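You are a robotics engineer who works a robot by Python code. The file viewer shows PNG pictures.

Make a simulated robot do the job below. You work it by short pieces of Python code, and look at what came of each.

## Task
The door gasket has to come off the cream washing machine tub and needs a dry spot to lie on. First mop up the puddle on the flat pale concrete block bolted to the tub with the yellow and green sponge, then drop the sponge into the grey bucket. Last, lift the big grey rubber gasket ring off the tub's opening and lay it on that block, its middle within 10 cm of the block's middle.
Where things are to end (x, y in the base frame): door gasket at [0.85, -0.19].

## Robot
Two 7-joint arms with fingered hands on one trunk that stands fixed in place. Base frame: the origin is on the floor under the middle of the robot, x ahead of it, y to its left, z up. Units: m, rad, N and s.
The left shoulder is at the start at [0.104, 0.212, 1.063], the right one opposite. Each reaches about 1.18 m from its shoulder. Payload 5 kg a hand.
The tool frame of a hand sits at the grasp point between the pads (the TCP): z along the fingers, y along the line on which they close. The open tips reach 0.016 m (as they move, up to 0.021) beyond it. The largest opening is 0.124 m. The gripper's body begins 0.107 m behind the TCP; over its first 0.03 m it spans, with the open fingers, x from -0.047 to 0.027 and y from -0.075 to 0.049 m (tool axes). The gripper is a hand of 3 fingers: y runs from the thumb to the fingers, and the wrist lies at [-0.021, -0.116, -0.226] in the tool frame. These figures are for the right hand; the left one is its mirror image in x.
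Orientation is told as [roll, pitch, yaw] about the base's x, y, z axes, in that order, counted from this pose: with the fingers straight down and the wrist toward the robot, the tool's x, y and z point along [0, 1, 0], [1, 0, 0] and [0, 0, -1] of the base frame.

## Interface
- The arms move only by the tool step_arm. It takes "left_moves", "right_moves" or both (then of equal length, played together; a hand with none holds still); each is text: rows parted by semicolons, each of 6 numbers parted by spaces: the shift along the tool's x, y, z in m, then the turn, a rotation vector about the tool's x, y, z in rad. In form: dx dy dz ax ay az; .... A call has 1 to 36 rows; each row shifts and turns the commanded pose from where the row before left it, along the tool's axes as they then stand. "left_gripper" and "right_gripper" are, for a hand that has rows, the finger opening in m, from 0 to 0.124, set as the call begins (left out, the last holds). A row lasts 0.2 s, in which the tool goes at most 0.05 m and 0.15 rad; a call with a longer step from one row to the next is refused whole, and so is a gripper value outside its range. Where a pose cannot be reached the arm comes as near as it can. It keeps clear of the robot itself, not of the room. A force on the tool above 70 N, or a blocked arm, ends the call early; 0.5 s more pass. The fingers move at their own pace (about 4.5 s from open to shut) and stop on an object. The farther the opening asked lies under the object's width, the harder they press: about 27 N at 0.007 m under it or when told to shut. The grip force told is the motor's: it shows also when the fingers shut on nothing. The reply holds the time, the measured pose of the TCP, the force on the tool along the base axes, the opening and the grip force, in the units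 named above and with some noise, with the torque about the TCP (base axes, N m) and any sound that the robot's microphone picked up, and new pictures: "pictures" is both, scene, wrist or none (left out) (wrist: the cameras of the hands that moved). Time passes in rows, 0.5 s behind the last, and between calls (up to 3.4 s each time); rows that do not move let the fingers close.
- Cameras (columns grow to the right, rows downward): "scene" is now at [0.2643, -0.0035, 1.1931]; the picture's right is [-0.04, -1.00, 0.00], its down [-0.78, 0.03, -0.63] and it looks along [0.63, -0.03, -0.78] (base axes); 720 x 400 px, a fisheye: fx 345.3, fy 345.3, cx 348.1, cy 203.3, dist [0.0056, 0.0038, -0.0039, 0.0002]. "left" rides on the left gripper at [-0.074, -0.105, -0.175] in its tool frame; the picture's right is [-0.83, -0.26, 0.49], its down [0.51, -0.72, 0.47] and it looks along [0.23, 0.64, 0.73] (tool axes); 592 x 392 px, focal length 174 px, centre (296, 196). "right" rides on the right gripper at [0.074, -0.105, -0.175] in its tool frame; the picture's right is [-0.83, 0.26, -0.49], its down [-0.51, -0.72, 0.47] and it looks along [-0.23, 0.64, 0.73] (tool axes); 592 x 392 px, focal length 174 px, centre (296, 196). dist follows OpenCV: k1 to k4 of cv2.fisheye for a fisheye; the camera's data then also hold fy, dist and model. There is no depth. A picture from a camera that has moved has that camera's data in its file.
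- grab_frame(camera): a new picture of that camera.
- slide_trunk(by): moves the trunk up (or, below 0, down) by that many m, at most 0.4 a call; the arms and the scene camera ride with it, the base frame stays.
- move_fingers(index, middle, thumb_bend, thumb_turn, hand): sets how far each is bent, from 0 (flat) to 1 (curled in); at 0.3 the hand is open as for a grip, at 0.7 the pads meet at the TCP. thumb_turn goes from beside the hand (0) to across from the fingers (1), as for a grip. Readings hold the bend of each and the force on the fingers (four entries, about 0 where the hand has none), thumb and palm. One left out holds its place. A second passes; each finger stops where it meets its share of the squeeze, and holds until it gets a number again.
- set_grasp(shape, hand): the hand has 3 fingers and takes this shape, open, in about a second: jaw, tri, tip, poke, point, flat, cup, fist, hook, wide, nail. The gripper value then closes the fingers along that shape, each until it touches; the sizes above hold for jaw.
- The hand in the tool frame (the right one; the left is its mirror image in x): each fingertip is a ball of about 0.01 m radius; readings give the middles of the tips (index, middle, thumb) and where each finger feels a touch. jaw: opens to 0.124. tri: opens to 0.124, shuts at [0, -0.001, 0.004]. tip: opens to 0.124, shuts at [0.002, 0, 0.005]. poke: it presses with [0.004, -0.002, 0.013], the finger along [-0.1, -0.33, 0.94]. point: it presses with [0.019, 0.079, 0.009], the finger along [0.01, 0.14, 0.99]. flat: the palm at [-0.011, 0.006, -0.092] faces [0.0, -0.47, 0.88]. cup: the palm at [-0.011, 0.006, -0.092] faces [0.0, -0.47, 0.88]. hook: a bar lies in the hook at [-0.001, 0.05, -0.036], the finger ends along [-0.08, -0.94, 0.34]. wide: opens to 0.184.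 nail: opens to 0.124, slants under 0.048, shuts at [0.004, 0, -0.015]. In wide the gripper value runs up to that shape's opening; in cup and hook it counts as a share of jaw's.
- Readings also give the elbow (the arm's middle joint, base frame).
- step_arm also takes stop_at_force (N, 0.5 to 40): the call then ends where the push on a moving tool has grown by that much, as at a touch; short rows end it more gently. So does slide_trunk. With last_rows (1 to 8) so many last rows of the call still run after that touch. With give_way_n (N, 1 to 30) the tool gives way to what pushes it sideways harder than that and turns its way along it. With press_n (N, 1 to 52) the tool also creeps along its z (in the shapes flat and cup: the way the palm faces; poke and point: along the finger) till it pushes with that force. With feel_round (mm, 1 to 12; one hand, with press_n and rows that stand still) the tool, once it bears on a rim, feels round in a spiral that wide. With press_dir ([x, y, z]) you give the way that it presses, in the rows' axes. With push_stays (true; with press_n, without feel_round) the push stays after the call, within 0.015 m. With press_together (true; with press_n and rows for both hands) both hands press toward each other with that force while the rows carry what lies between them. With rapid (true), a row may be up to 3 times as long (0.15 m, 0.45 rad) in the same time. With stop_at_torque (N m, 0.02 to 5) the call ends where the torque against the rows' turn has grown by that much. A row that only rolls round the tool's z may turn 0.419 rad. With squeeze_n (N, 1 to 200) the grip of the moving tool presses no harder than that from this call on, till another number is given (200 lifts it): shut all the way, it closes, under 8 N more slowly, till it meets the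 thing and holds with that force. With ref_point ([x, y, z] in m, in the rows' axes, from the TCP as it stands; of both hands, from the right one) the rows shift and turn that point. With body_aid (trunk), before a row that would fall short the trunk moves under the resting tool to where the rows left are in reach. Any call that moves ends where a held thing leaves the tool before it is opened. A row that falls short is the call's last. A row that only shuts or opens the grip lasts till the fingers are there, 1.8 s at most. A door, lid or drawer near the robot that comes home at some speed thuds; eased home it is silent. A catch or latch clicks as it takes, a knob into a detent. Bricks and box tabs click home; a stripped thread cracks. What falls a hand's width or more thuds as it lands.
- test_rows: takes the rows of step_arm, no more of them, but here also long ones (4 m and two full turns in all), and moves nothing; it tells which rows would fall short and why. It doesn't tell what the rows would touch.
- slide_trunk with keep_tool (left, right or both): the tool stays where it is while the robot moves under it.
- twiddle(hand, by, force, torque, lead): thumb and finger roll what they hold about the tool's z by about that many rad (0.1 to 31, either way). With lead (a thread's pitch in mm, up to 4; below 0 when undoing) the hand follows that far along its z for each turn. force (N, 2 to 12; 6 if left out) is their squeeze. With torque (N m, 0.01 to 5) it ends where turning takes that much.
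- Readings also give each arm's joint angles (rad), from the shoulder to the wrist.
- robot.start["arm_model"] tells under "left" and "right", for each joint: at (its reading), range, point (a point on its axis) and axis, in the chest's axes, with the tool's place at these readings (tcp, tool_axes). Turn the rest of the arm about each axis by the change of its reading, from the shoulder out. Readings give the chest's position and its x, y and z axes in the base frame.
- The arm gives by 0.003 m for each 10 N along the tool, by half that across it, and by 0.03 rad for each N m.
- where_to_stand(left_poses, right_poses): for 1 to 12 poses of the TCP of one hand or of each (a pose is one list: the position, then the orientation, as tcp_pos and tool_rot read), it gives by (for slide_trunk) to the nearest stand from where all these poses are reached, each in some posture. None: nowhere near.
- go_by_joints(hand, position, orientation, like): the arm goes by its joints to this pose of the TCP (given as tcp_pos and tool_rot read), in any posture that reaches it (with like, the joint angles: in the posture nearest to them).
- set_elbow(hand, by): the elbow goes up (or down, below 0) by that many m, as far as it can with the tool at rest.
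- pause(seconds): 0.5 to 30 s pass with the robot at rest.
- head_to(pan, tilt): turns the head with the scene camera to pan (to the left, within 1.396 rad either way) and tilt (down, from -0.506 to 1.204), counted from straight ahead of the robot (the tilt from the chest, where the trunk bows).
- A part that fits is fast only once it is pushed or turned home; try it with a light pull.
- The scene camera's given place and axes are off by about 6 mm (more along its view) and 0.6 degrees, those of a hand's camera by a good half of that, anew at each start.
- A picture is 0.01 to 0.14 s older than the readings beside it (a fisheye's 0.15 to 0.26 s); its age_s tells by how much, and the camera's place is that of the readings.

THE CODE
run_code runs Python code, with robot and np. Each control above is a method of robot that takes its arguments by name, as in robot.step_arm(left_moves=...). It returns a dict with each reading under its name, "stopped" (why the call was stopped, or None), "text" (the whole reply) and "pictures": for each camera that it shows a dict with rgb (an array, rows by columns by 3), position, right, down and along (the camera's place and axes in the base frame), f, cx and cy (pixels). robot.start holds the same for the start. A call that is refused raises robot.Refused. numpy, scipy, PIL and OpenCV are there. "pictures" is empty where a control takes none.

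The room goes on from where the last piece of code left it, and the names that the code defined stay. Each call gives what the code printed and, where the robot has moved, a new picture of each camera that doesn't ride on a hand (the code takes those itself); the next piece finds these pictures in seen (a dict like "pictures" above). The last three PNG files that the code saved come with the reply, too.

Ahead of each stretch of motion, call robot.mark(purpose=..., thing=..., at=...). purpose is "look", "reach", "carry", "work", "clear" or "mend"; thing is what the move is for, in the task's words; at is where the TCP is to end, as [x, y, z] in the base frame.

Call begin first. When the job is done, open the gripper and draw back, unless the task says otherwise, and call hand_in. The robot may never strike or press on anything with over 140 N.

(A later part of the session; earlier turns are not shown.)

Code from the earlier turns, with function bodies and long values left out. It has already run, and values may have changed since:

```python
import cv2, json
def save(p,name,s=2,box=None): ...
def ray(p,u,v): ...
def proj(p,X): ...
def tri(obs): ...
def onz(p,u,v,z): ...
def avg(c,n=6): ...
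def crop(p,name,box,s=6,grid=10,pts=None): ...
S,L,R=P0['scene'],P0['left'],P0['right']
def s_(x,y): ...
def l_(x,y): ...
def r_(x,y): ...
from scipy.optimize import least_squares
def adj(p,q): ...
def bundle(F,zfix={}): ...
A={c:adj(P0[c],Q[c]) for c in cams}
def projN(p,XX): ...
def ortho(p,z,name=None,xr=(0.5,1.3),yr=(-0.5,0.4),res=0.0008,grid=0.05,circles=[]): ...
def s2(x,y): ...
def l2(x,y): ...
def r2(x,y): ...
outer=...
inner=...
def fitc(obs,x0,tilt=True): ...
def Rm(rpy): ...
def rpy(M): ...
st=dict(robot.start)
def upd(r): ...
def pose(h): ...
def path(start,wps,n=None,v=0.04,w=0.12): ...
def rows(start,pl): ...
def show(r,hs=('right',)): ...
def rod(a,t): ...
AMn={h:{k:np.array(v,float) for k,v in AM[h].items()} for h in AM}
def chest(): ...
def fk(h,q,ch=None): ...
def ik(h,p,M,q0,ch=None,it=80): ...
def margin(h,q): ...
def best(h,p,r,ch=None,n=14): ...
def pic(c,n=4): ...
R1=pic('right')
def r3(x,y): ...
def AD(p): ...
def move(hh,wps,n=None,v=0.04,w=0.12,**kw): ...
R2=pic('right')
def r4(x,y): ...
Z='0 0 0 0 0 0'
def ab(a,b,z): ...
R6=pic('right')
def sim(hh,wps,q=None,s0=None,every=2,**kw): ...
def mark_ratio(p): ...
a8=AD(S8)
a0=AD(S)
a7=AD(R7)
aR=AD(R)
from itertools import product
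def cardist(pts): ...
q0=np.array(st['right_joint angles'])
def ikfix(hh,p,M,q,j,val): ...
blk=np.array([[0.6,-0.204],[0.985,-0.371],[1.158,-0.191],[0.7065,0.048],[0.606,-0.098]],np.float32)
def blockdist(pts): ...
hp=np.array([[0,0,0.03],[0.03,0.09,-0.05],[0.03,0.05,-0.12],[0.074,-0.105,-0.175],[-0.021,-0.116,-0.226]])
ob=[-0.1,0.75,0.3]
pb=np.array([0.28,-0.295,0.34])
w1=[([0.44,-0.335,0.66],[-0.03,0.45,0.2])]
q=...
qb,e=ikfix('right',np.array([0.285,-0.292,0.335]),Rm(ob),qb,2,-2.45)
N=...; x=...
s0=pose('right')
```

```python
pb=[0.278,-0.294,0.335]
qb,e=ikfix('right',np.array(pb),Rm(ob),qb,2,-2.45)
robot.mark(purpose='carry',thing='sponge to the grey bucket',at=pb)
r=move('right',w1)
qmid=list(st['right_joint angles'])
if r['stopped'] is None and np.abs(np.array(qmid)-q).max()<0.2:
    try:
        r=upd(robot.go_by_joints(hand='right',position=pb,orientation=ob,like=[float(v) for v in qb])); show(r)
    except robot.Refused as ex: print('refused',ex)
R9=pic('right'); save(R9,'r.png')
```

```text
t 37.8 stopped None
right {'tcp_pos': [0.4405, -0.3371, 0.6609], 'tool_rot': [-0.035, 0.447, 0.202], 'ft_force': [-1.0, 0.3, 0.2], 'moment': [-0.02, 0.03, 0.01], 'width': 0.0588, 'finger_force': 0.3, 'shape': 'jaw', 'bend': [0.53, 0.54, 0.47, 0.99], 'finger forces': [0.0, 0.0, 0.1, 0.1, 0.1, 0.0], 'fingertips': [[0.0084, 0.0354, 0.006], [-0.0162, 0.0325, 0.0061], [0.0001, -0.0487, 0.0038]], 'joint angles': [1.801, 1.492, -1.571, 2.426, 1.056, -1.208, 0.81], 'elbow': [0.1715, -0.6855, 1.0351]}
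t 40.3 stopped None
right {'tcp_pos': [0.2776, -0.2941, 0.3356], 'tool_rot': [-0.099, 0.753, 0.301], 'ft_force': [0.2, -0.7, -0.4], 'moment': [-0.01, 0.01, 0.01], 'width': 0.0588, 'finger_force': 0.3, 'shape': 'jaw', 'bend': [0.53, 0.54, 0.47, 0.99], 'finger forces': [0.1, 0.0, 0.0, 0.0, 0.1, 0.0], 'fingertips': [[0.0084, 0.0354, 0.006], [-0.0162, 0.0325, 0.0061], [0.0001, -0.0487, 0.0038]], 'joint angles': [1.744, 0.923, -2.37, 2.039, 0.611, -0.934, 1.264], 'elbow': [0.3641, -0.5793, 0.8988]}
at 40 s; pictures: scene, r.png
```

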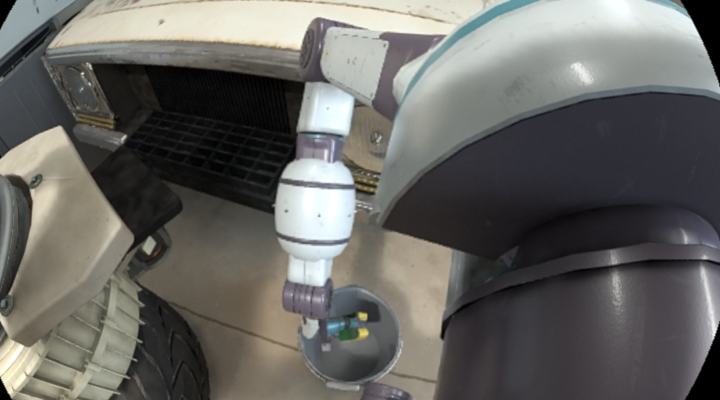

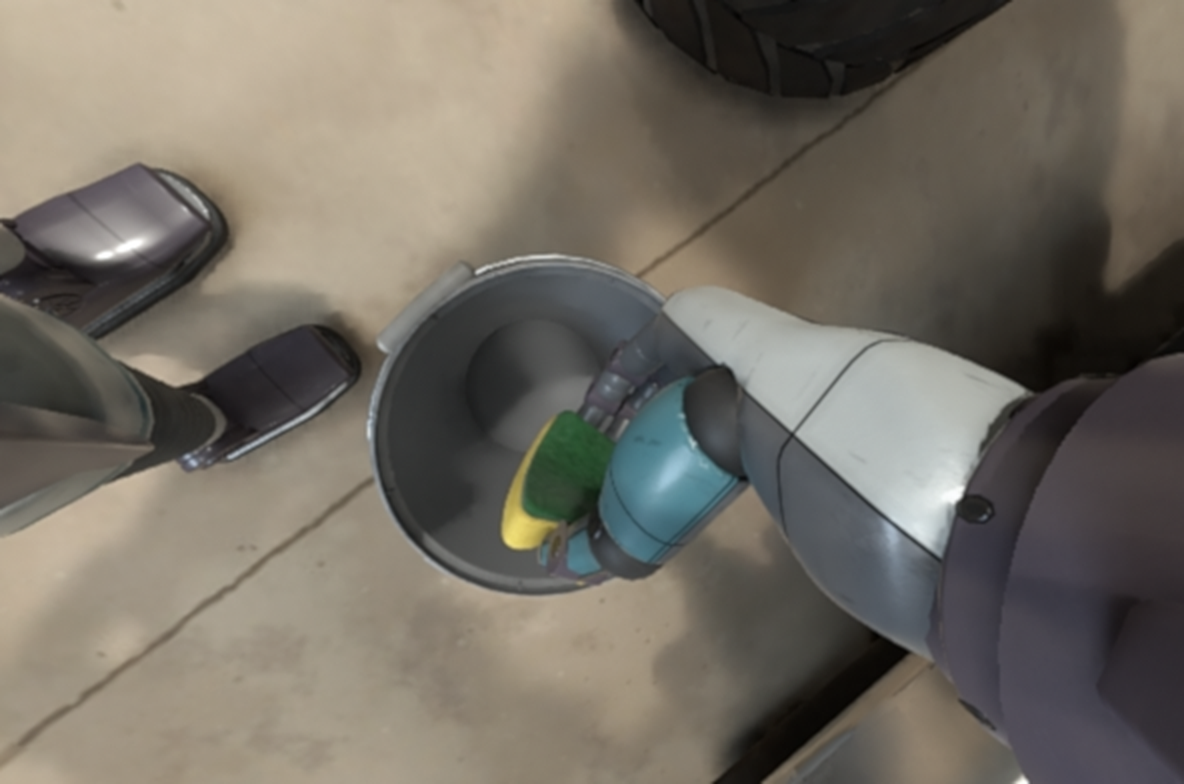

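```python
robot.mark(purpose='clear',thing='drop the sponge into the grey bucket',at=pb)
r=upd(robot.step_arm(right_moves=Z,right_gripper=0.124)); show(r); print([l for l in r['text'].split('\n') if not l.startswith(('left_','right_'))])
R10=pic('right'); save(R10,'r.png')
```

```text
t 41.3 stopped None
right {'tcp_pos': [0.2779, -0.2942, 0.3359], 'tool_rot': [-0.101, 0.751, 0.301], 'ft_force': [0.0, 0.2, 0.1], 'mean force': [0.13, -0.13, -0.04], 'moment': [-0.04, -0.02, 0.02], 'width': 0.121, 'finger_force': 0.1, 'shape': 'jaw', 'bend': [0.31, 0.3, 0.32, 0.97], 'finger forces': [0.0, 0.1, 0.1, 0.1, 0.0, 0.0], 'fingertips': [[0.0081, 0.069, 0.0054], [-0.0164, 0.0716, 0.0048], [0.0004, -0.0727, 0.0023]], 'joint angles': [1.745, 0.923, -2.37, 2.039, 0.611, -0.934, 1.264], 'elbow': [0.3656, -0.5788, 0.8996]}
['t: 41.3', "right joints allow a turn about the tool's z of: [2.094, -0.524]", 'trunk travel left (down, up): [-0.252, 0.311]', 'chest position: [0.0885, -0.0019, 1.076]', 'chest axes: [[0.7958, 0.0, -0.6056], [0.0, 1.0, 0.0], [0.6056, 0.0, 0.7958]]', 'head pan, tilt: [-1.302, 0.949]', 'heard: thud']
at 42 s; pictures: scene, r.png
```

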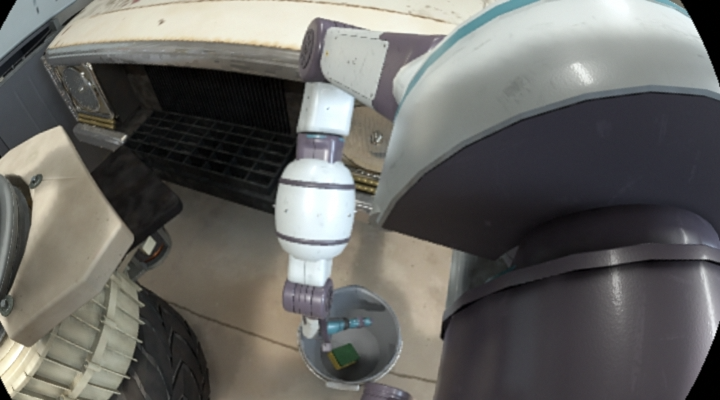

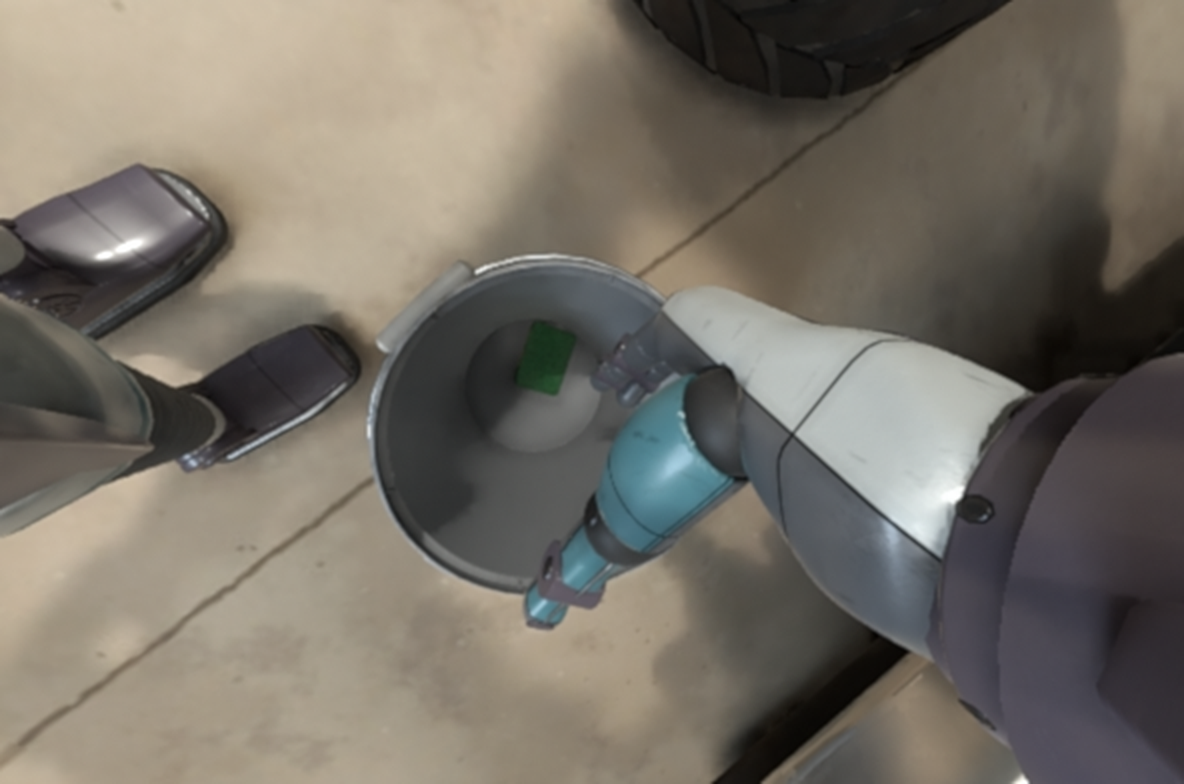

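```python
crop(R1,'a.png',(0,70,230,392),4,20); crop(R2,'b.png',(0,60,270,392),4,20); crop(R6,'c.png',(0,0,300,260),4,20)
```

```text
at 42 s; pictures: a.png, b.png, c.png
```

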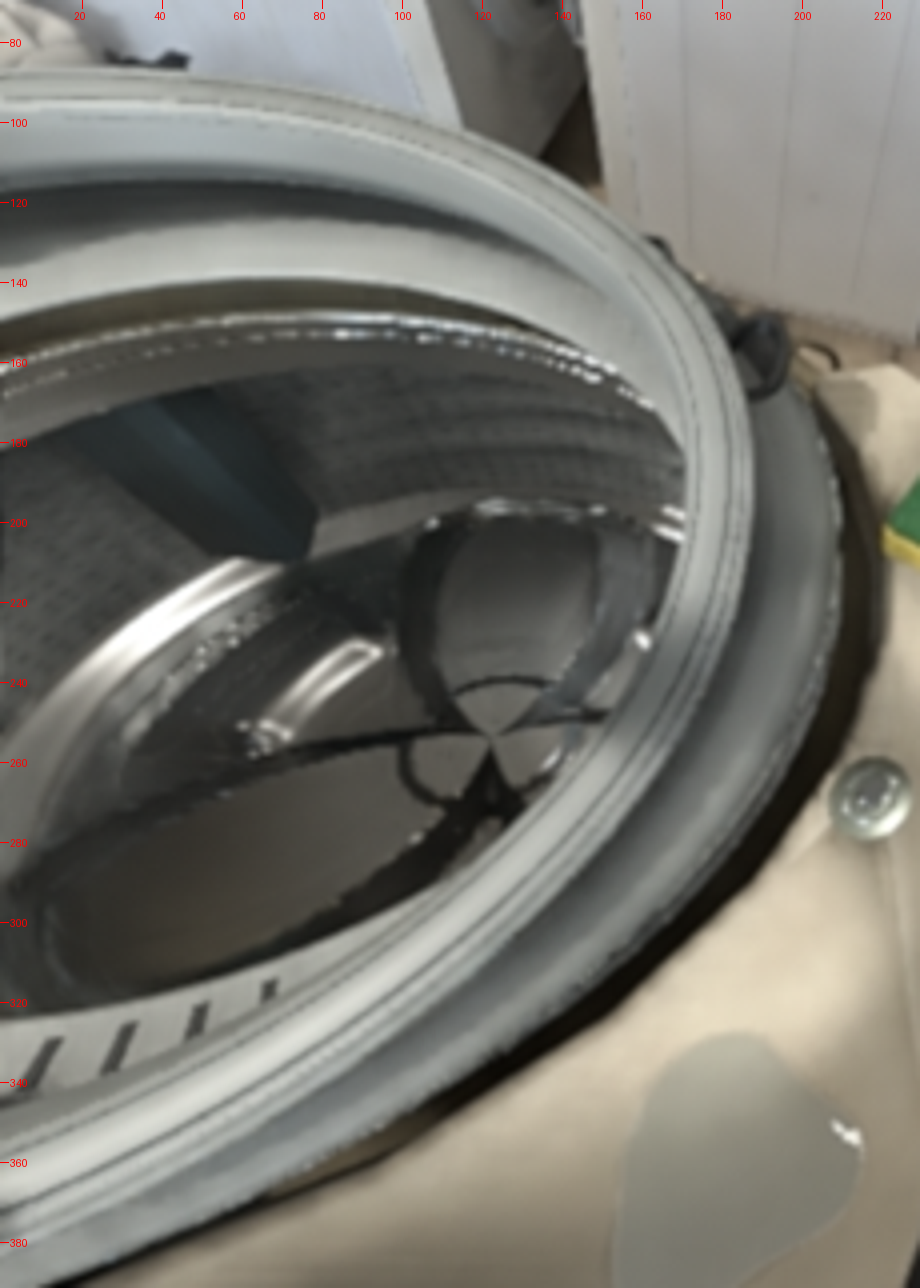

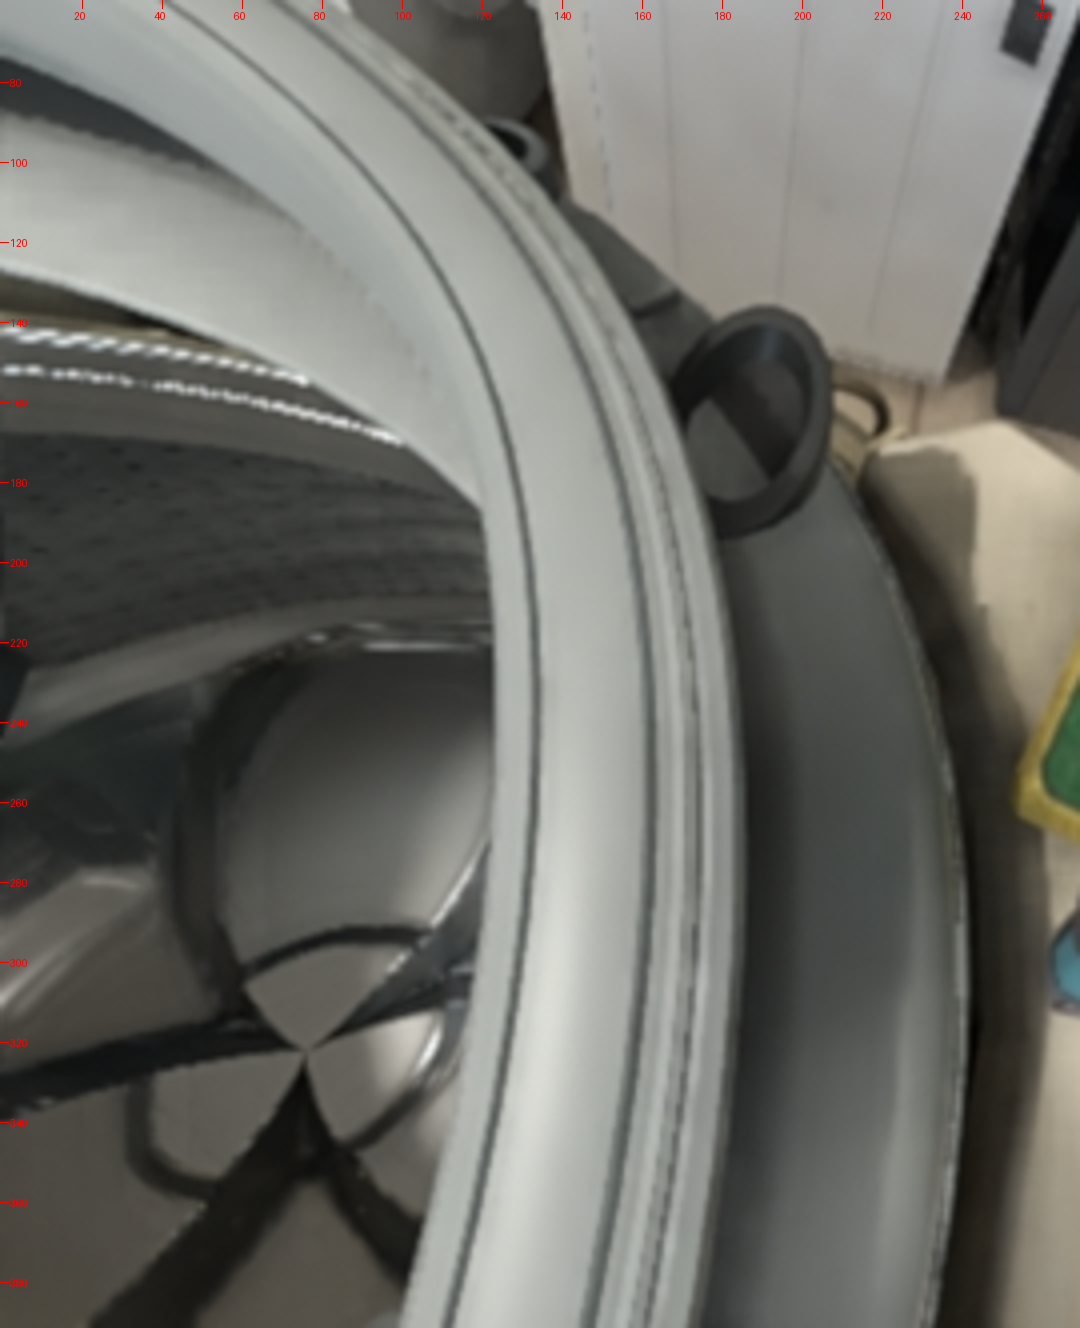

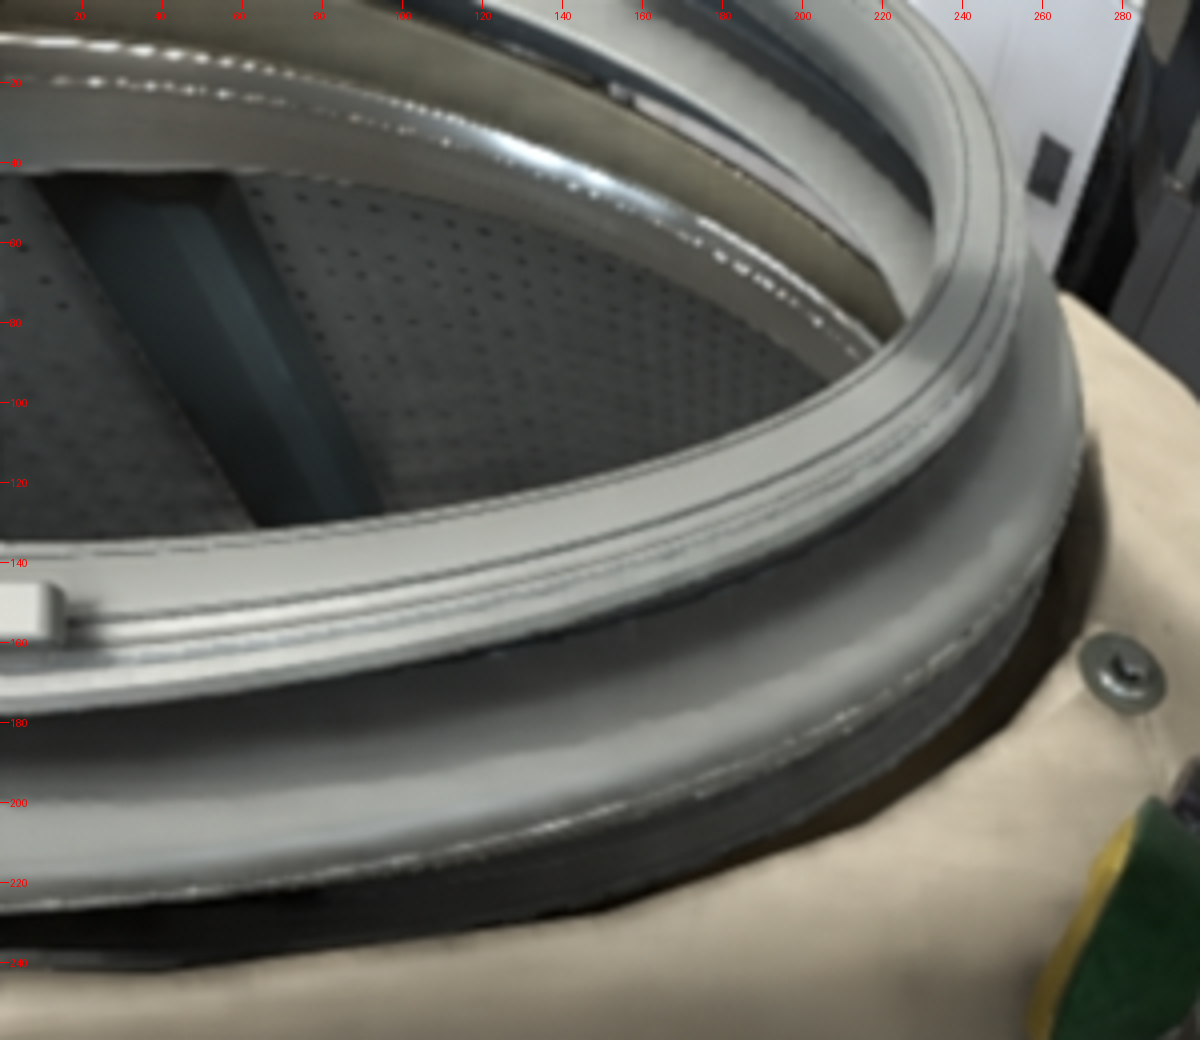

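```python
a1,a2,a6,aL=AD(R1),AD(R2),AD(R6),AD(L)
rep={id(A['scene']):a0,id(A['left']):aL,id(A['right']):aR}
def m_(p,u0,v0,s,l): return [(p,u0+x/s-.5,v0+y/s-.5) for x,y in l]
outer2=[(rep[id(p)],u,v) for p,u,v in outer]+m_(a1,0,70,4,[(10,68),(200,72),(400,108),(550,168),(660,262),(730,365),(752,480),(738,610),(670,750),(560,875),(400,1005),(200,1135),(10,1238)])+\
 m_(a2,0,60,4,[(335,8),(480,125),(600,270),(685,450),(735,650),(745,880),(730,1100),(697,1320)])+m_(a6,0,0,4,[(925,10),(990,115),(1025,240),(1000,370),(900,470),(700,575),(450,650),(200,695),(10,712)])
inner2=[(rep[id(p)],u,v) for p,u,v in inner]+m_(a1,0,70,4,[(685,470),(675,575),(620,700),(520,815),(440,882)])+m_(a2,0,60,4,[(482,520),(496,700),(487,900),(455,1130),(405,1310)])+m_(a6,0,0,4,[(935,240),(900,330),(780,415),(600,475),(400,510),(200,535),(10,541)])
bulge=m_(a1,0,70,4,[(810,400),(838,500),(835,640),(790,770),(690,895),(550,1020),(400,1115)])+m_(a2,0,60,4,[(590,215),(700,310),(860,500),(935,680),(968,900),(962,1100),(935,1320)])+\
 m_(aL,260,130,7,[(750,155),(880,225),(990,360),(1045,540),(1020,710),(920,870),(750,995),(560,1033),(420,1010)])+m_(a0,220,0,6,[(1140,225),(1187,350),(120,450),(130,520)])+m_(aR,60,40,6,[(1035,460),(1020,560),(135,420)])+m_(a6,0,0,4,[(1060,300),(1083,420),(1060,540)])
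def curve(v,t):
    B=np.stack([np.ones_like(t),np.cos(t),np.sin(t),np.cos(2*t),np.sin(2*t),np.cos(3*t),np.sin(3*t)],1)
    r=B@v[:7]; return np.stack([0.96+r*np.cos(t),0.02+r*np.sin(t),B@v[7:]],1)
def fitf(obs,r0,z0):
    rs=[ray(*o_) for o_ in obs]; t=np.linspace(0,2*np.pi,1500); v0=np.zeros(14); v0[0]=r0; v0[7]=z0; v0[8]=0.02; v0[9]=-0.015
    def res(v):
        C=curve(v,t); T=np.gradient(C,axis=0); out=[]
        for o_,d in rs:
            e=np.cross(C-o_,d); i=(e**2).sum(1).argmin(); n=np.cross(T[i],d); n/=np.linalg.norm(n); out.append((C[i]-o_)@n/0.002)
        return np.r_[out,(v-v0)/np.array([1,.05,.05,.01,.01,.003,.003]*2)]
    o=least_squares(res,v0,x_scale=0.01,diff_step=None); print(np.abs(o.fun[:-14]).mean()*2,'mm',o.x); return o.x
vo=fitf(outer2,0.176,0.9); vi=fitf(inner2,0.148,0.9); vb=fitf(bulge,0.2,0.86)
for d in range(0,360,15):
    t=np.radians([d]); print(d,curve(vo,t)[0].round(3),curve(vi,t)[0].round(3),curve(vb,t)[0].round(3))
tt=np.radians(np.arange(0,360,5.))
crop(a0,'a.png',(220,0,440,150),6,pts=np.r_[curve(vo,tt),curve(vb,tt)]); crop(a7,'b.png',(100,0,340,120),5,pts=np.r_[curve(vo,tt),curve(vb,tt)])
```

```text
0.9790714197971067 mm [ 0.1867  0.0159  0.0131  0.0106  0.0087 -0.0008  0.0026  0.8925  0.012  -0.0203 -0.0032 -0.0044  0.0009 -0.0024]
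1.107678865100438 mm [ 0.1576  0.0027  0.0099  0.0076  0.0002  0.0001  0.0001  0.8995  0.0148 -0.0123  0.0023 -0.0002  0.002  -0.0013]
1.1314040342603933 mm [ 0.1975  0.0049 -0.0063 -0.0036 -0.0011 -0.0005 -0.      0.8506  0.0362 -0.0074  0.0049 -0.0059 -0.0012 -0.0006]
0 [1.172 0.02  0.902] [1.128 0.02  0.919] [1.158 0.02  0.89 ]
15 [1.173 0.077 0.893] [1.124 0.064 0.913] [1.15  0.071 0.884]
30 [1.153 0.131 0.885] [1.106 0.104 0.906] [1.13  0.118 0.875]
45 [1.114 0.174 0.88 ] [1.078 0.138 0.899] [1.098 0.158 0.865]
60 [1.064 0.201 0.878] [1.042 0.162 0.893] [1.058 0.19  0.856]
75 [1.011 0.211 0.878] [1.002 0.176 0.889] [1.011 0.209 0.847]
90 [0.96  0.207 0.878] [0.96  0.18  0.886] [0.96  0.215 0.839]
105 [0.914 0.193 0.877] [0.919 0.174 0.884] [0.91  0.207 0.832]
120 [0.872 0.173 0.875] [0.88  0.159 0.882] [0.864 0.186 0.828]
135 [0.835 0.145 0.873] [0.845 0.135 0.881] [0.825 0.155 0.824]
150 [0.804 0.11  0.872] [0.818 0.102 0.881] [0.796 0.115 0.822]
165 [0.784 0.067 0.873] [0.802 0.062 0.882] [0.778 0.069 0.821]
180 [0.778 0.02  0.876] [0.798 0.02  0.885] [0.771 0.02  0.82 ]
195 [ 0.786 -0.027  0.882] [ 0.807 -0.021  0.89 ] [ 0.775 -0.029  0.82 ]
210 [ 0.807 -0.068  0.889] [ 0.827 -0.057  0.895] [ 0.792 -0.077  0.821]
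225 [ 0.838 -0.102  0.896] [ 0.855 -0.085  0.9  ] [ 0.821 -0.119  0.824]
240 [ 0.876 -0.126  0.903] [ 0.888 -0.105  0.903] [ 0.86  -0.154  0.83 ]
255 [ 0.917 -0.141  0.909] [ 0.924 -0.116  0.906] [ 0.907 -0.177  0.84 ]
270 [ 0.96  -0.146  0.914] [ 0.96  -0.12   0.908] [ 0.96  -0.187  0.852]
285 [ 1.003 -0.141  0.918] [ 0.997 -0.117  0.911] [ 1.014 -0.182  0.866]
300 [ 1.046 -0.128  0.92 ] [ 1.033 -0.107  0.915] [ 1.064 -0.161  0.879]
315 [ 1.086 -0.106  0.921] [ 1.068 -0.088  0.918] [ 1.106 -0.126  0.889]
330 [ 1.124 -0.075  0.918] [ 1.097 -0.059  0.921] [ 1.137 -0.082  0.894]
345 [ 1.154 -0.032  0.911] [ 1.119 -0.022  0.921] [ 1.154 -0.032  0.894]
at 42 s; pictures: a.png, b.png
```

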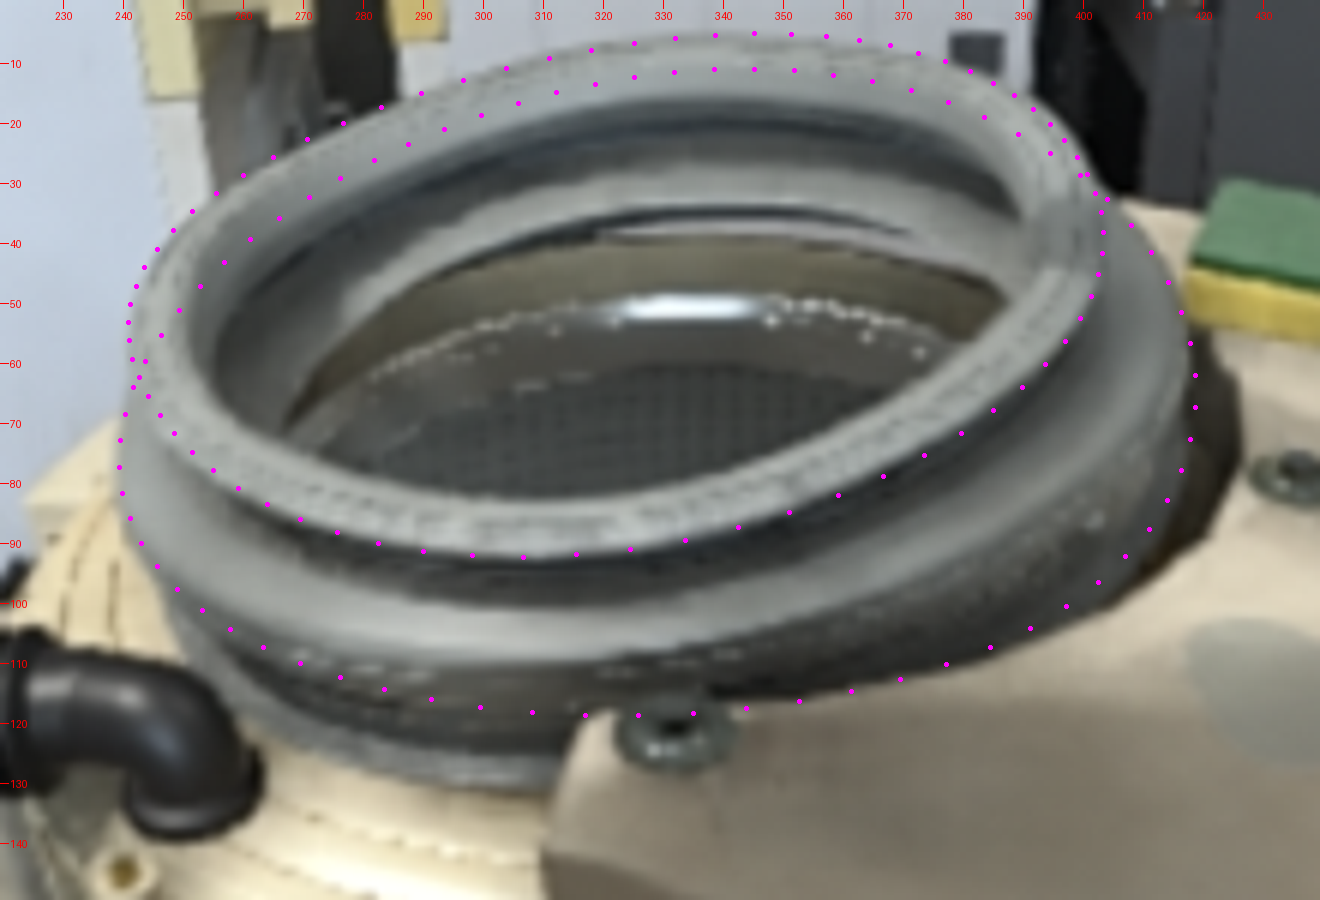

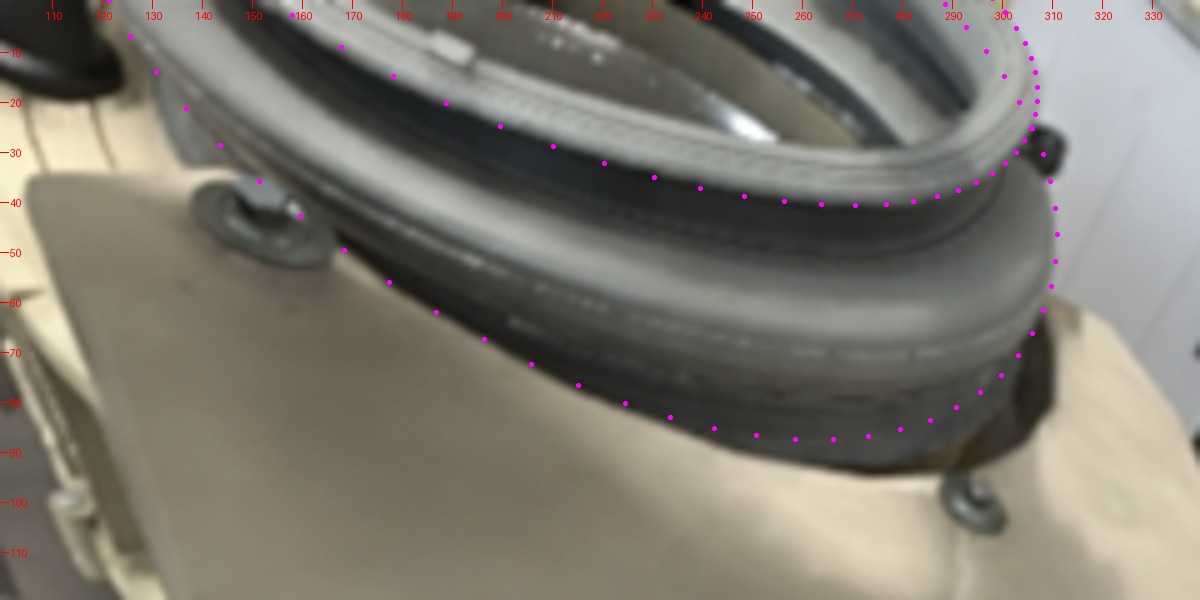

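```python
wr=[([0.36,-0.32,0.52],[-0.05,0.6,0.4]),([0.46,-0.35,0.72],[0,0.35,0.6]),([0.60,-0.34,0.93],[0,0.1,0.9]),([0.80,-0.23,0.995],[0,0,1.3]),([0.96,-0.133,0.975],[0,0,1.53])]
wl=[([0.88,0.14,1.06],[0,0,-0.85]),([0.96,0.192,0.955],[0,0,-1.53])]
q=np.array(st['right_joint angles']); pl=path(pose('right'),wr,v=0.042); print(len(pl))
for p,M in pl:
    q,e=ik('right',p,M,q); x,N,pts,_=fk('right',q); print(x.round(2),blockdist(x+hp@N.T).min(),round(cardist(pts),3),q.round(2),pts[3].round(2),round(e,4))
def both(wl,wr,n=None,v=0.04,w=0.12):
    sl,sr=pose('left'),pose('right')
    n=n or max(len(path(sl,wl,None,v,w)),len(path(sr,wr,None,v,w)))
    return dict(left_moves=rows(sl,path(sl,wl,n,v,w)),right_moves=rows(sr,path(sr,wr,n,v,w)))
print(robot.test_rows(**both(wl,wr,v=0.042))['text'])
oL=[0,0,-1.53];oR=[0,0,1.53]
print(robot.test_rows(**both(wl+[([0.96,0.192,0.87],oL),([0.96,0.192,1.02],oL),([0.84,-0.03,1.02],oL),([0.84,-0.03,0.92],oL)],wr+[([0.96,-0.133,0.9],oR),([0.96,-0.133,1.04],oR),([0.84,-0.355,1.04],oR),([0.84,-0.355,0.94],oR)],n=36))['text'])
```

```text
29
[ 0.28 -0.3   0.35] 0.31 0.123 [ 1.77  0.94 -2.37  2.07  0.61 -0.95  1.25] [ 0.36 -0.59  0.91] 0.0
[ 0.3  -0.3   0.38] 0.29 0.126 [ 1.83  0.99 -2.38  2.13  0.62 -0.96  1.22] [ 0.36 -0.6   0.93] 0.0
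[ 0.31 -0.3   0.41] 0.27 0.131 [ 1.91  1.05 -2.39  2.2   0.64 -0.97  1.16] [ 0.34 -0.62  0.96] 0.0
[ 0.33 -0.31  0.45] 0.25 0.139 [ 2.    1.12 -2.39  2.26  0.68 -0.98  1.09] [ 0.32 -0.63  0.99] 0.0
[ 0.34 -0.32  0.49] 0.24 0.147 [ 2.09  1.19 -2.4   2.31  0.73 -1.    1.01] [ 0.3  -0.65  1.01] 0.0
[ 0.36 -0.32  0.52] 0.23 0.157 [ 2.18  1.26 -2.39  2.35  0.8  -1.01  0.92] [ 0.27 -0.66  1.03] 0.0
[ 0.38 -0.33  0.56] 0.19 0.165 [ 2.27  1.33 -2.38  2.39  0.87 -1.02  0.8 ] [ 0.24 -0.67  1.04] 0.0
[ 0.4  -0.33  0.6 ] 0.16 0.173 [ 2.36  1.41 -2.36  2.41  0.95 -1.04  0.67] [ 0.21 -0.68  1.05] 0.0
[ 0.41 -0.34  0.63] 0.14 0.182 [ 2.44  1.48 -2.32  2.43  1.05 -1.06  0.54] [ 0.18 -0.69  1.05] 0.0
[ 0.43 -0.35  0.67] 0.12 0.19 [ 2.5   1.54 -2.27  2.43  1.15 -1.08  0.42] [ 0.15 -0.69  1.05] 0.0
[ 0.45 -0.35  0.7 ] 0.11 0.2 [ 2.56  1.57 -2.22  2.43  1.24 -1.11  0.32] [ 0.14 -0.69  1.05] 0.0
[ 0.47 -0.35  0.74] 0.09 0.209 [ 2.62  1.58 -2.17  2.41  1.35 -1.13  0.24] [ 0.14 -0.69  1.06] 0.0
[ 0.49 -0.35  0.78] 0.08 0.213 [ 2.67  1.57 -2.12  2.38  1.45 -1.15  0.15] [ 0.14 -0.69  1.06] 0.0
[ 0.51 -0.35  0.82] 0.07 0.221 [ 2.72  1.55 -2.07  2.34  1.56 -1.16  0.07] [ 0.15 -0.69  1.07] 0.0
[ 0.53 -0.35  0.86] 0.08 0.231 [ 2.76  1.52 -2.03  2.29  1.65 -1.18 -0.01] [ 0.16 -0.69  1.08] 0.0
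[ 0.56 -0.34  0.89] 0.1 0.243 [ 2.79  1.49 -1.99  2.23  1.74 -1.18 -0.08] [ 0.17 -0.69  1.09] 0.0
[ 0.58 -0.34  0.92] 0.13 0.257 [ 2.8   1.44 -1.97  2.17  1.81 -1.16 -0.16] [ 0.19 -0.68  1.1 ] 0.0
[ 0.61 -0.34  0.94] 0.14 0.271 [ 2.8   1.39 -1.96  2.09  1.88 -1.14 -0.26] [ 0.21 -0.68  1.12] 0.0
[ 0.64 -0.33  0.95] 0.14 0.292 [ 2.79  1.31 -1.95  2.01  1.96 -1.13 -0.35] [ 0.24 -0.67  1.14] 0.0
[ 0.67 -0.31  0.97] 0.13 0.314 [ 2.77  1.22 -1.93  1.91  2.04 -1.12 -0.44] [ 0.28 -0.65  1.15] 0.0
[ 0.71 -0.29  0.98] 0.12 0.336 [ 2.74  1.13 -1.91  1.81  2.11 -1.12 -0.54] [ 0.31 -0.63  1.17] 0.0
[ 0.75 -0.26  0.99] 0.13 0.354 [ 2.7   1.03 -1.89  1.7   2.17 -1.12 -0.63] [ 0.35 -0.61  1.18] 0.0
[ 0.78 -0.24  0.99] 0.13 0.367 [ 2.65  0.94 -1.86  1.58  2.23 -1.14 -0.73] [ 0.39 -0.58  1.18] 0.0
[ 0.82 -0.22  0.99] 0.13 0.378 [ 2.61  0.85 -1.84  1.46  2.28 -1.17 -0.83] [ 0.42 -0.55  1.18] 0.0
[ 0.85 -0.2   0.99] 0.13 0.39 [ 2.57  0.76 -1.82  1.33  2.31 -1.21 -0.91] [ 0.46 -0.52  1.18] 0.0
[ 0.89 -0.18  0.99] 0.13 0.404 [ 2.53  0.65 -1.8   1.17  2.34 -1.26 -0.99] [ 0.49 -0.48  1.18] 0.0001
[ 0.92 -0.16  0.98] 0.12 0.423 [ 2.49  0.54 -1.78  1.    2.36 -1.32 -1.09] [ 0.52 -0.43  1.17] 0.0001
[ 0.95 -0.14  0.98] 0.12 0.443 [ 2.46  0.44 -1.76  0.83  2.38 -1.38 -1.17] [ 0.54 -0.39  1.16] 0.0001
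[ 0.96 -0.13  0.97] 0.11 0.455 [ 2.44  0.39 -1.76  0.74  2.38 -1.41 -1.21] [ 0.55 -0.36  1.16] 0.0001
every row is in reach
left fingertips at the last pose, as now bent (base frame): [[0.954, 0.122, 0.952], [0.979, 0.123, 0.951], [0.957, 0.265, 0.954]]
right fingertips at the last pose, as now bent (base frame): [[0.955, -0.063, 0.971], [0.979, -0.063, 0.97], [0.957, -0.206, 0.973]]
every row is in reach
left fingertips at the last pose, as now bent (base frame): [[0.834, -0.101, 0.917], [0.859, -0.1, 0.916], [0.837, 0.043, 0.919]]
right fingertips at the last pose, as now bent (base frame): [[0.835, -0.285, 0.936], [0.859, -0.285, 0.935], [0.837, -0.428, 0.937]]
at 42 s; pictures: scene
```

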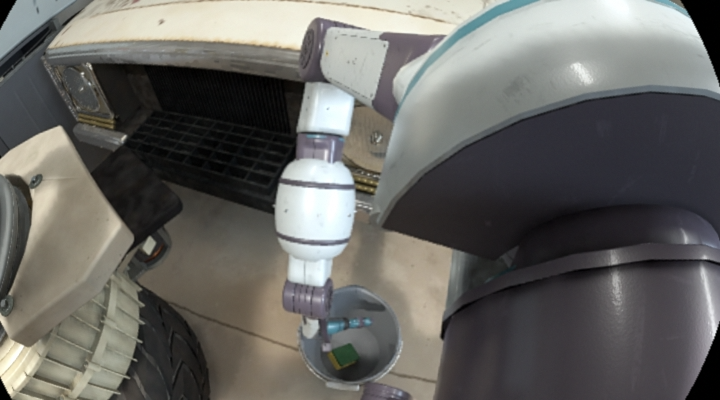

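```python
robot.mark(purpose='reach',thing='door gasket',at=[0.96,-0.133,0.903])
r=upd(robot.head_to(pan=-0.12,tilt=0.55))
S10=pic('scene'); L10=pic('left',8); print(mark_ratio(L10))
def move2(wl,wr,n=None,v=0.04,w=0.12,**kw):
    r=upd(robot.step_arm(**both(wl,wr,n,v,w),**kw)); show(r,('left','right')); print([l for l in r['text'].split('\n') if not l.startswith(('left_','right_','chest','head','trunk'))]); return r
r=move2(wl,wr,v=0.042,left_gripper=0.075,right_gripper=0.075)
R11=pic('right'); L11=pic('left'); S11=pic('scene')
save(R11,'r.png'); save(L11,'l.png'); crop(S11,'s.png',(170,30,470,260),4,20)
```

```text
(np.float64(0.9705541031690366), np.float64(1.007350352112676))
t 49.8 stopped None
left {'tcp_pos': [0.9599, 0.1915, 0.9551], 'tool_rot': [-0.002, -0.003, -1.528], 'ft_force': [-0.4, 0.4, -0.2], 'moment': [-0.01, 0.0, 0.02], 'width': 0.0772, 'finger_force': 0.1, 'shape': 'jaw', 'bend': [0.45, 0.46, 0.45, 0.99], 'finger forces': [0.0, 0.0, 0.0, 0.0, 0.0, 0.0], 'fingertips': [[-0.0073, 0.0476, 0.005], [0.0155, 0.0466, 0.0049], [-0.0001, -0.0489, 0.0039]], 'joint angles': [2.114, 0.374, -0.824, 0.724, 1.576, -1.724, -1.166], 'elbow': [0.5576, 0.36, 1.0457]}
right {'tcp_pos': [0.9602, -0.1339, 0.9738], 'tool_rot': [0.003, -0.007, 1.525], 'ft_force': [0.6, 0.5, -0.3], 'moment': [-0.02, 0.01, -0.04], 'width': 0.0746, 'finger_force': 0.1, 'shape': 'jaw', 'bend': [0.46, 0.46, 0.46, 1.0], 'finger forces': [0.1, 0.0, 0.0, 0.0, 0.0, 0.1], 'fingertips': [[0.0078, 0.0471, 0.0056], [-0.0163, 0.0473, 0.0044], [0.0005, -0.0479, 0.0036]], 'joint angles': [2.337, 0.398, -1.478, 0.738, 2.142, -1.484, -1.155], 'elbow': [0.5546, -0.3647, 1.122]}
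['t: 49.8', "left joints allow a turn about the tool's z of: [0.349, -3.665]", "right joints allow a turn about the tool's z of: [3.491, -0.349]"]
at 50 s; pictures: scene, r.png, l.png, s.png
```

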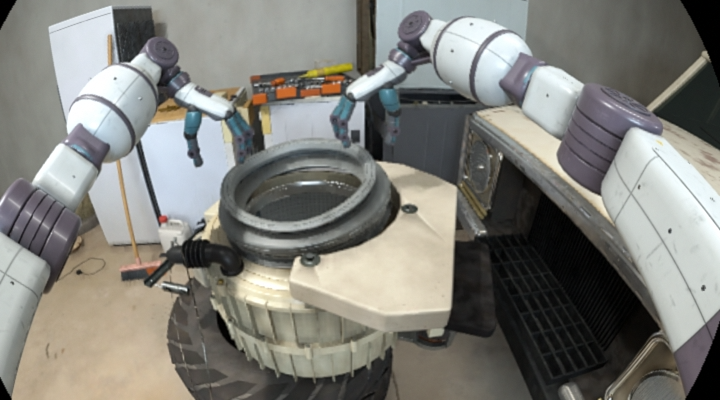

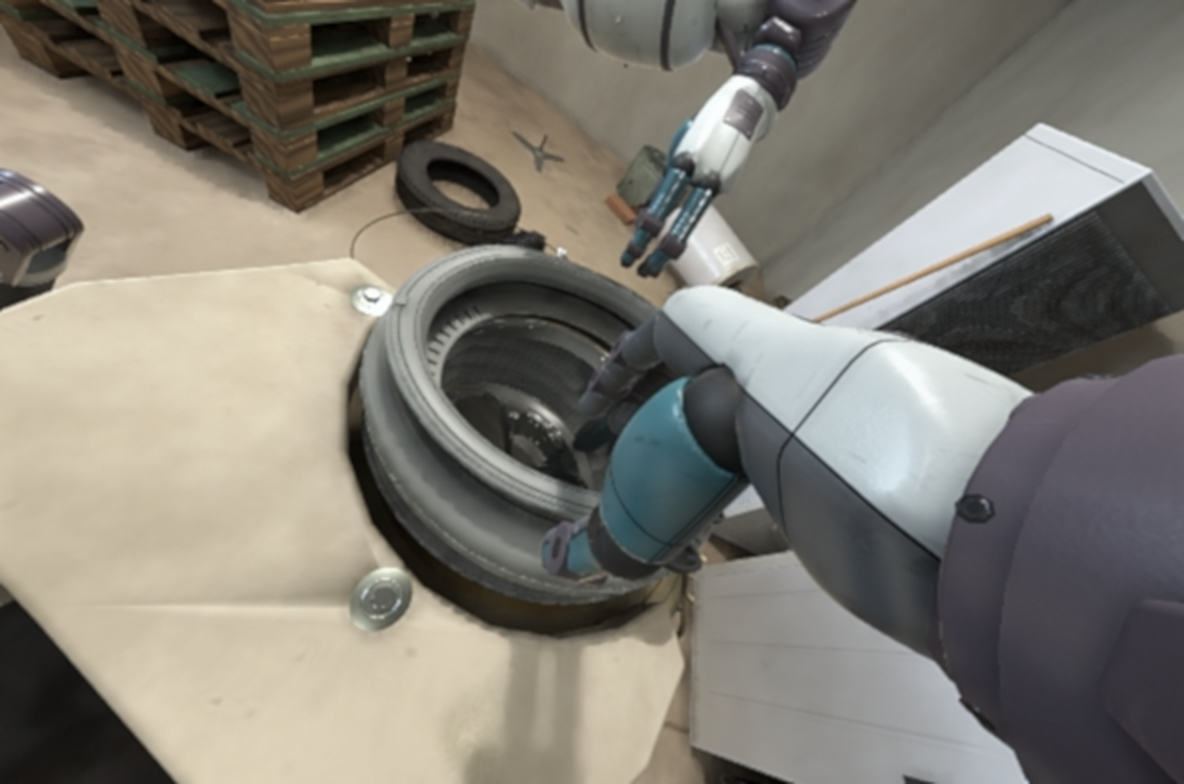

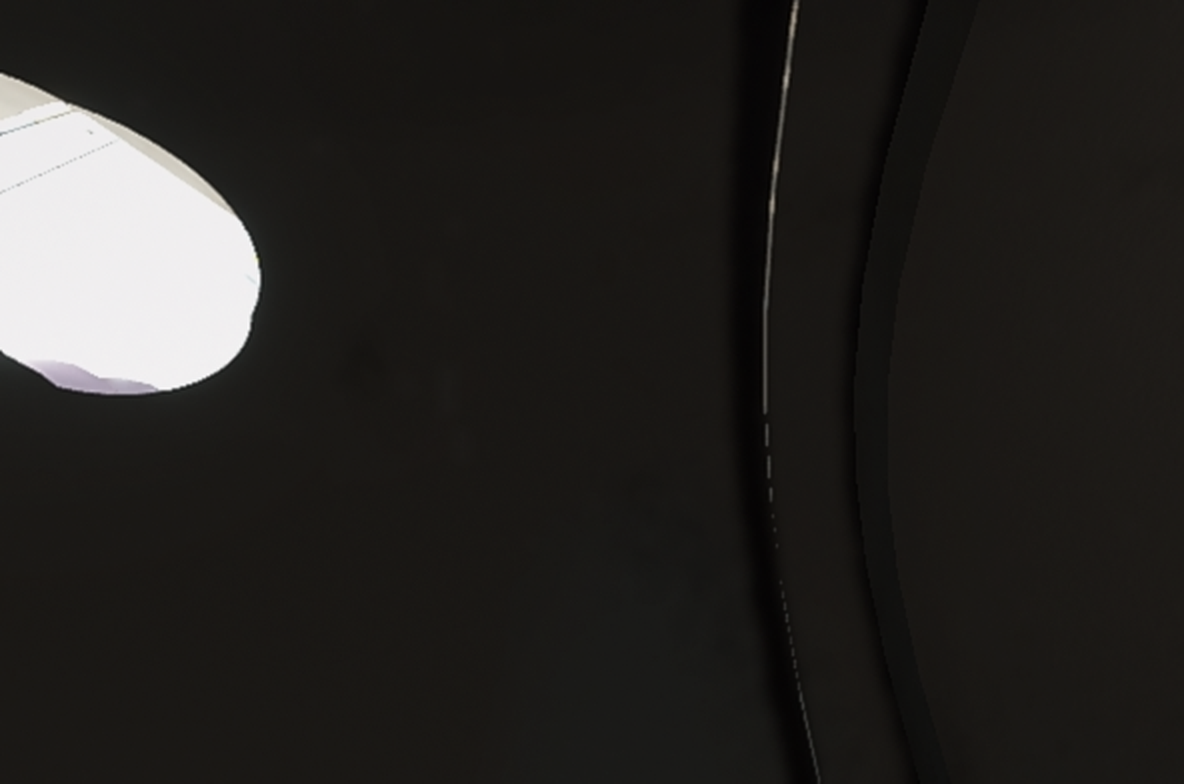

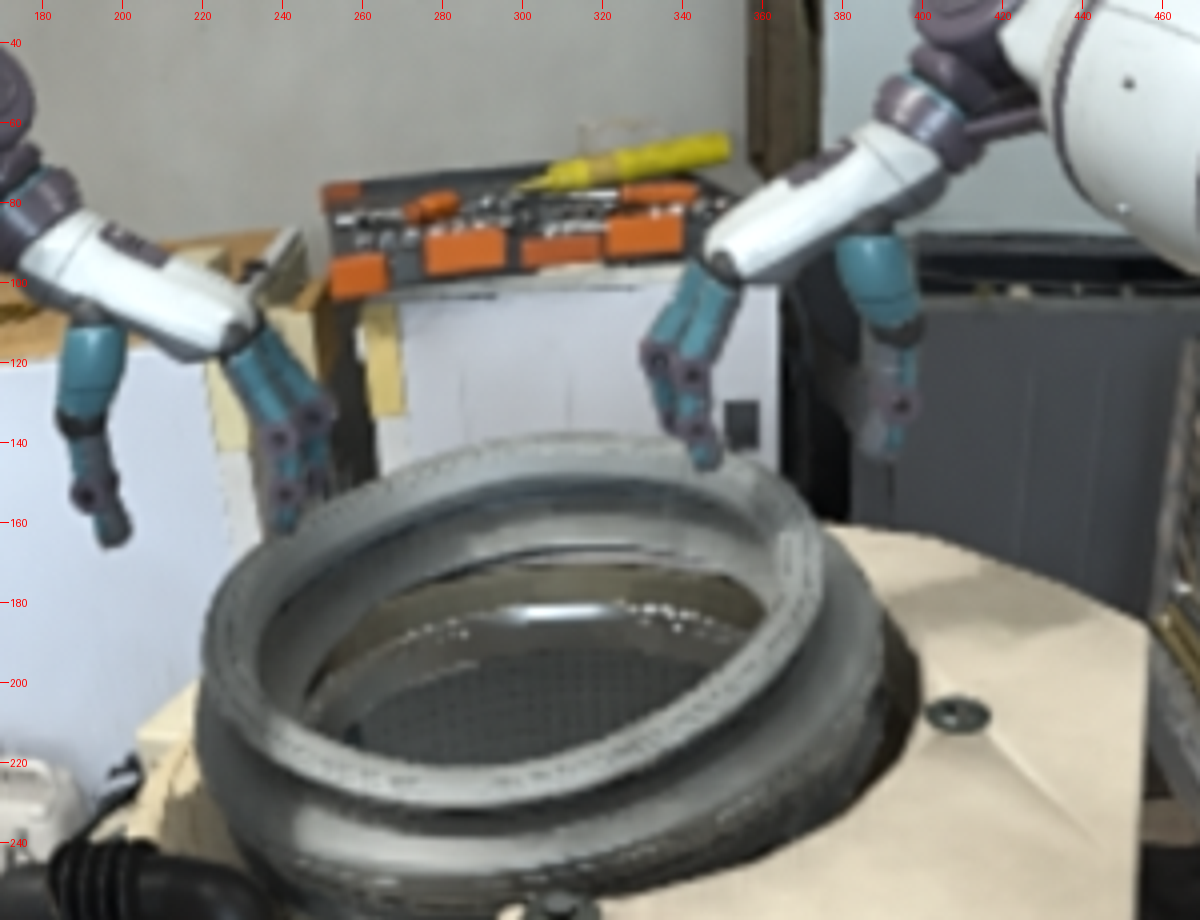

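```python
robot.mark(purpose='reach',thing='door gasket',at=[0.96,0.19,0.875])
r=upd(robot.set_elbow(hand='left',by=0.1)); show(r,('left','right'))
R11=pic('right'); L11=pic('left'); S11=pic('scene')
cv_=np.r_[curve(vo,tt),curve(vi,tt)]
crop(AD(R11),'r.png',(160,100,380,330),5,20,cv_); crop(AD(L11),'l.png',(200,90,450,350),4,20,cv_)
```

```text
t 51.8 stopped None
left {'tcp_pos': [0.9608, 0.1924, 0.9546], 'tool_rot': [-0.002, -0.003, -1.528], 'ft_force': [-0.8, 0.6, 0.6], 'moment': [-0.02, 0.03, -0.03], 'width': 0.0771, 'finger_force': 0.0, 'shape': 'jaw', 'bend': [0.45, 0.46, 0.45, 0.99], 'finger forces': [0.1, 0.0, 0.1, 0.0, 0.1, 0.0], 'fingertips': [[-0.0073, 0.0476, 0.005], [0.0155, 0.0466, 0.0049], [-0.0001, -0.0489, 0.0039]], 'joint angles': [2.409, 0.454, -1.724, 0.724, 2.353, -1.452, -1.276], 'elbow': [0.5432, 0.3902, 1.1385]}
right {'tcp_pos': [0.9604, -0.1336, 0.9739], 'tool_rot': [0.003, -0.005, 1.525], 'ft_force': [0.3, 0.3, 0.1], 'moment': [0.02, -0.04, -0.01], 'width': 0.0746, 'finger_force': 0.1, 'shape': 'jaw', 'bend': [0.46, 0.46, 0.46, 1.0], 'finger forces': [0.0, 0.1, 0.0, 0.0, 0.1, 0.1], 'fingertips': [[0.0078, 0.0471, 0.0056], [-0.0163, 0.0473, 0.0044], [0.0005, -0.0479, 0.0036]], 'joint angles': [2.356, 0.4, -1.515, 0.742, 2.173, -1.475, -1.157], 'elbow': [0.5534, -0.3639, 1.1279]}
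at 52 s; pictures: scene, r.png, l.png
```

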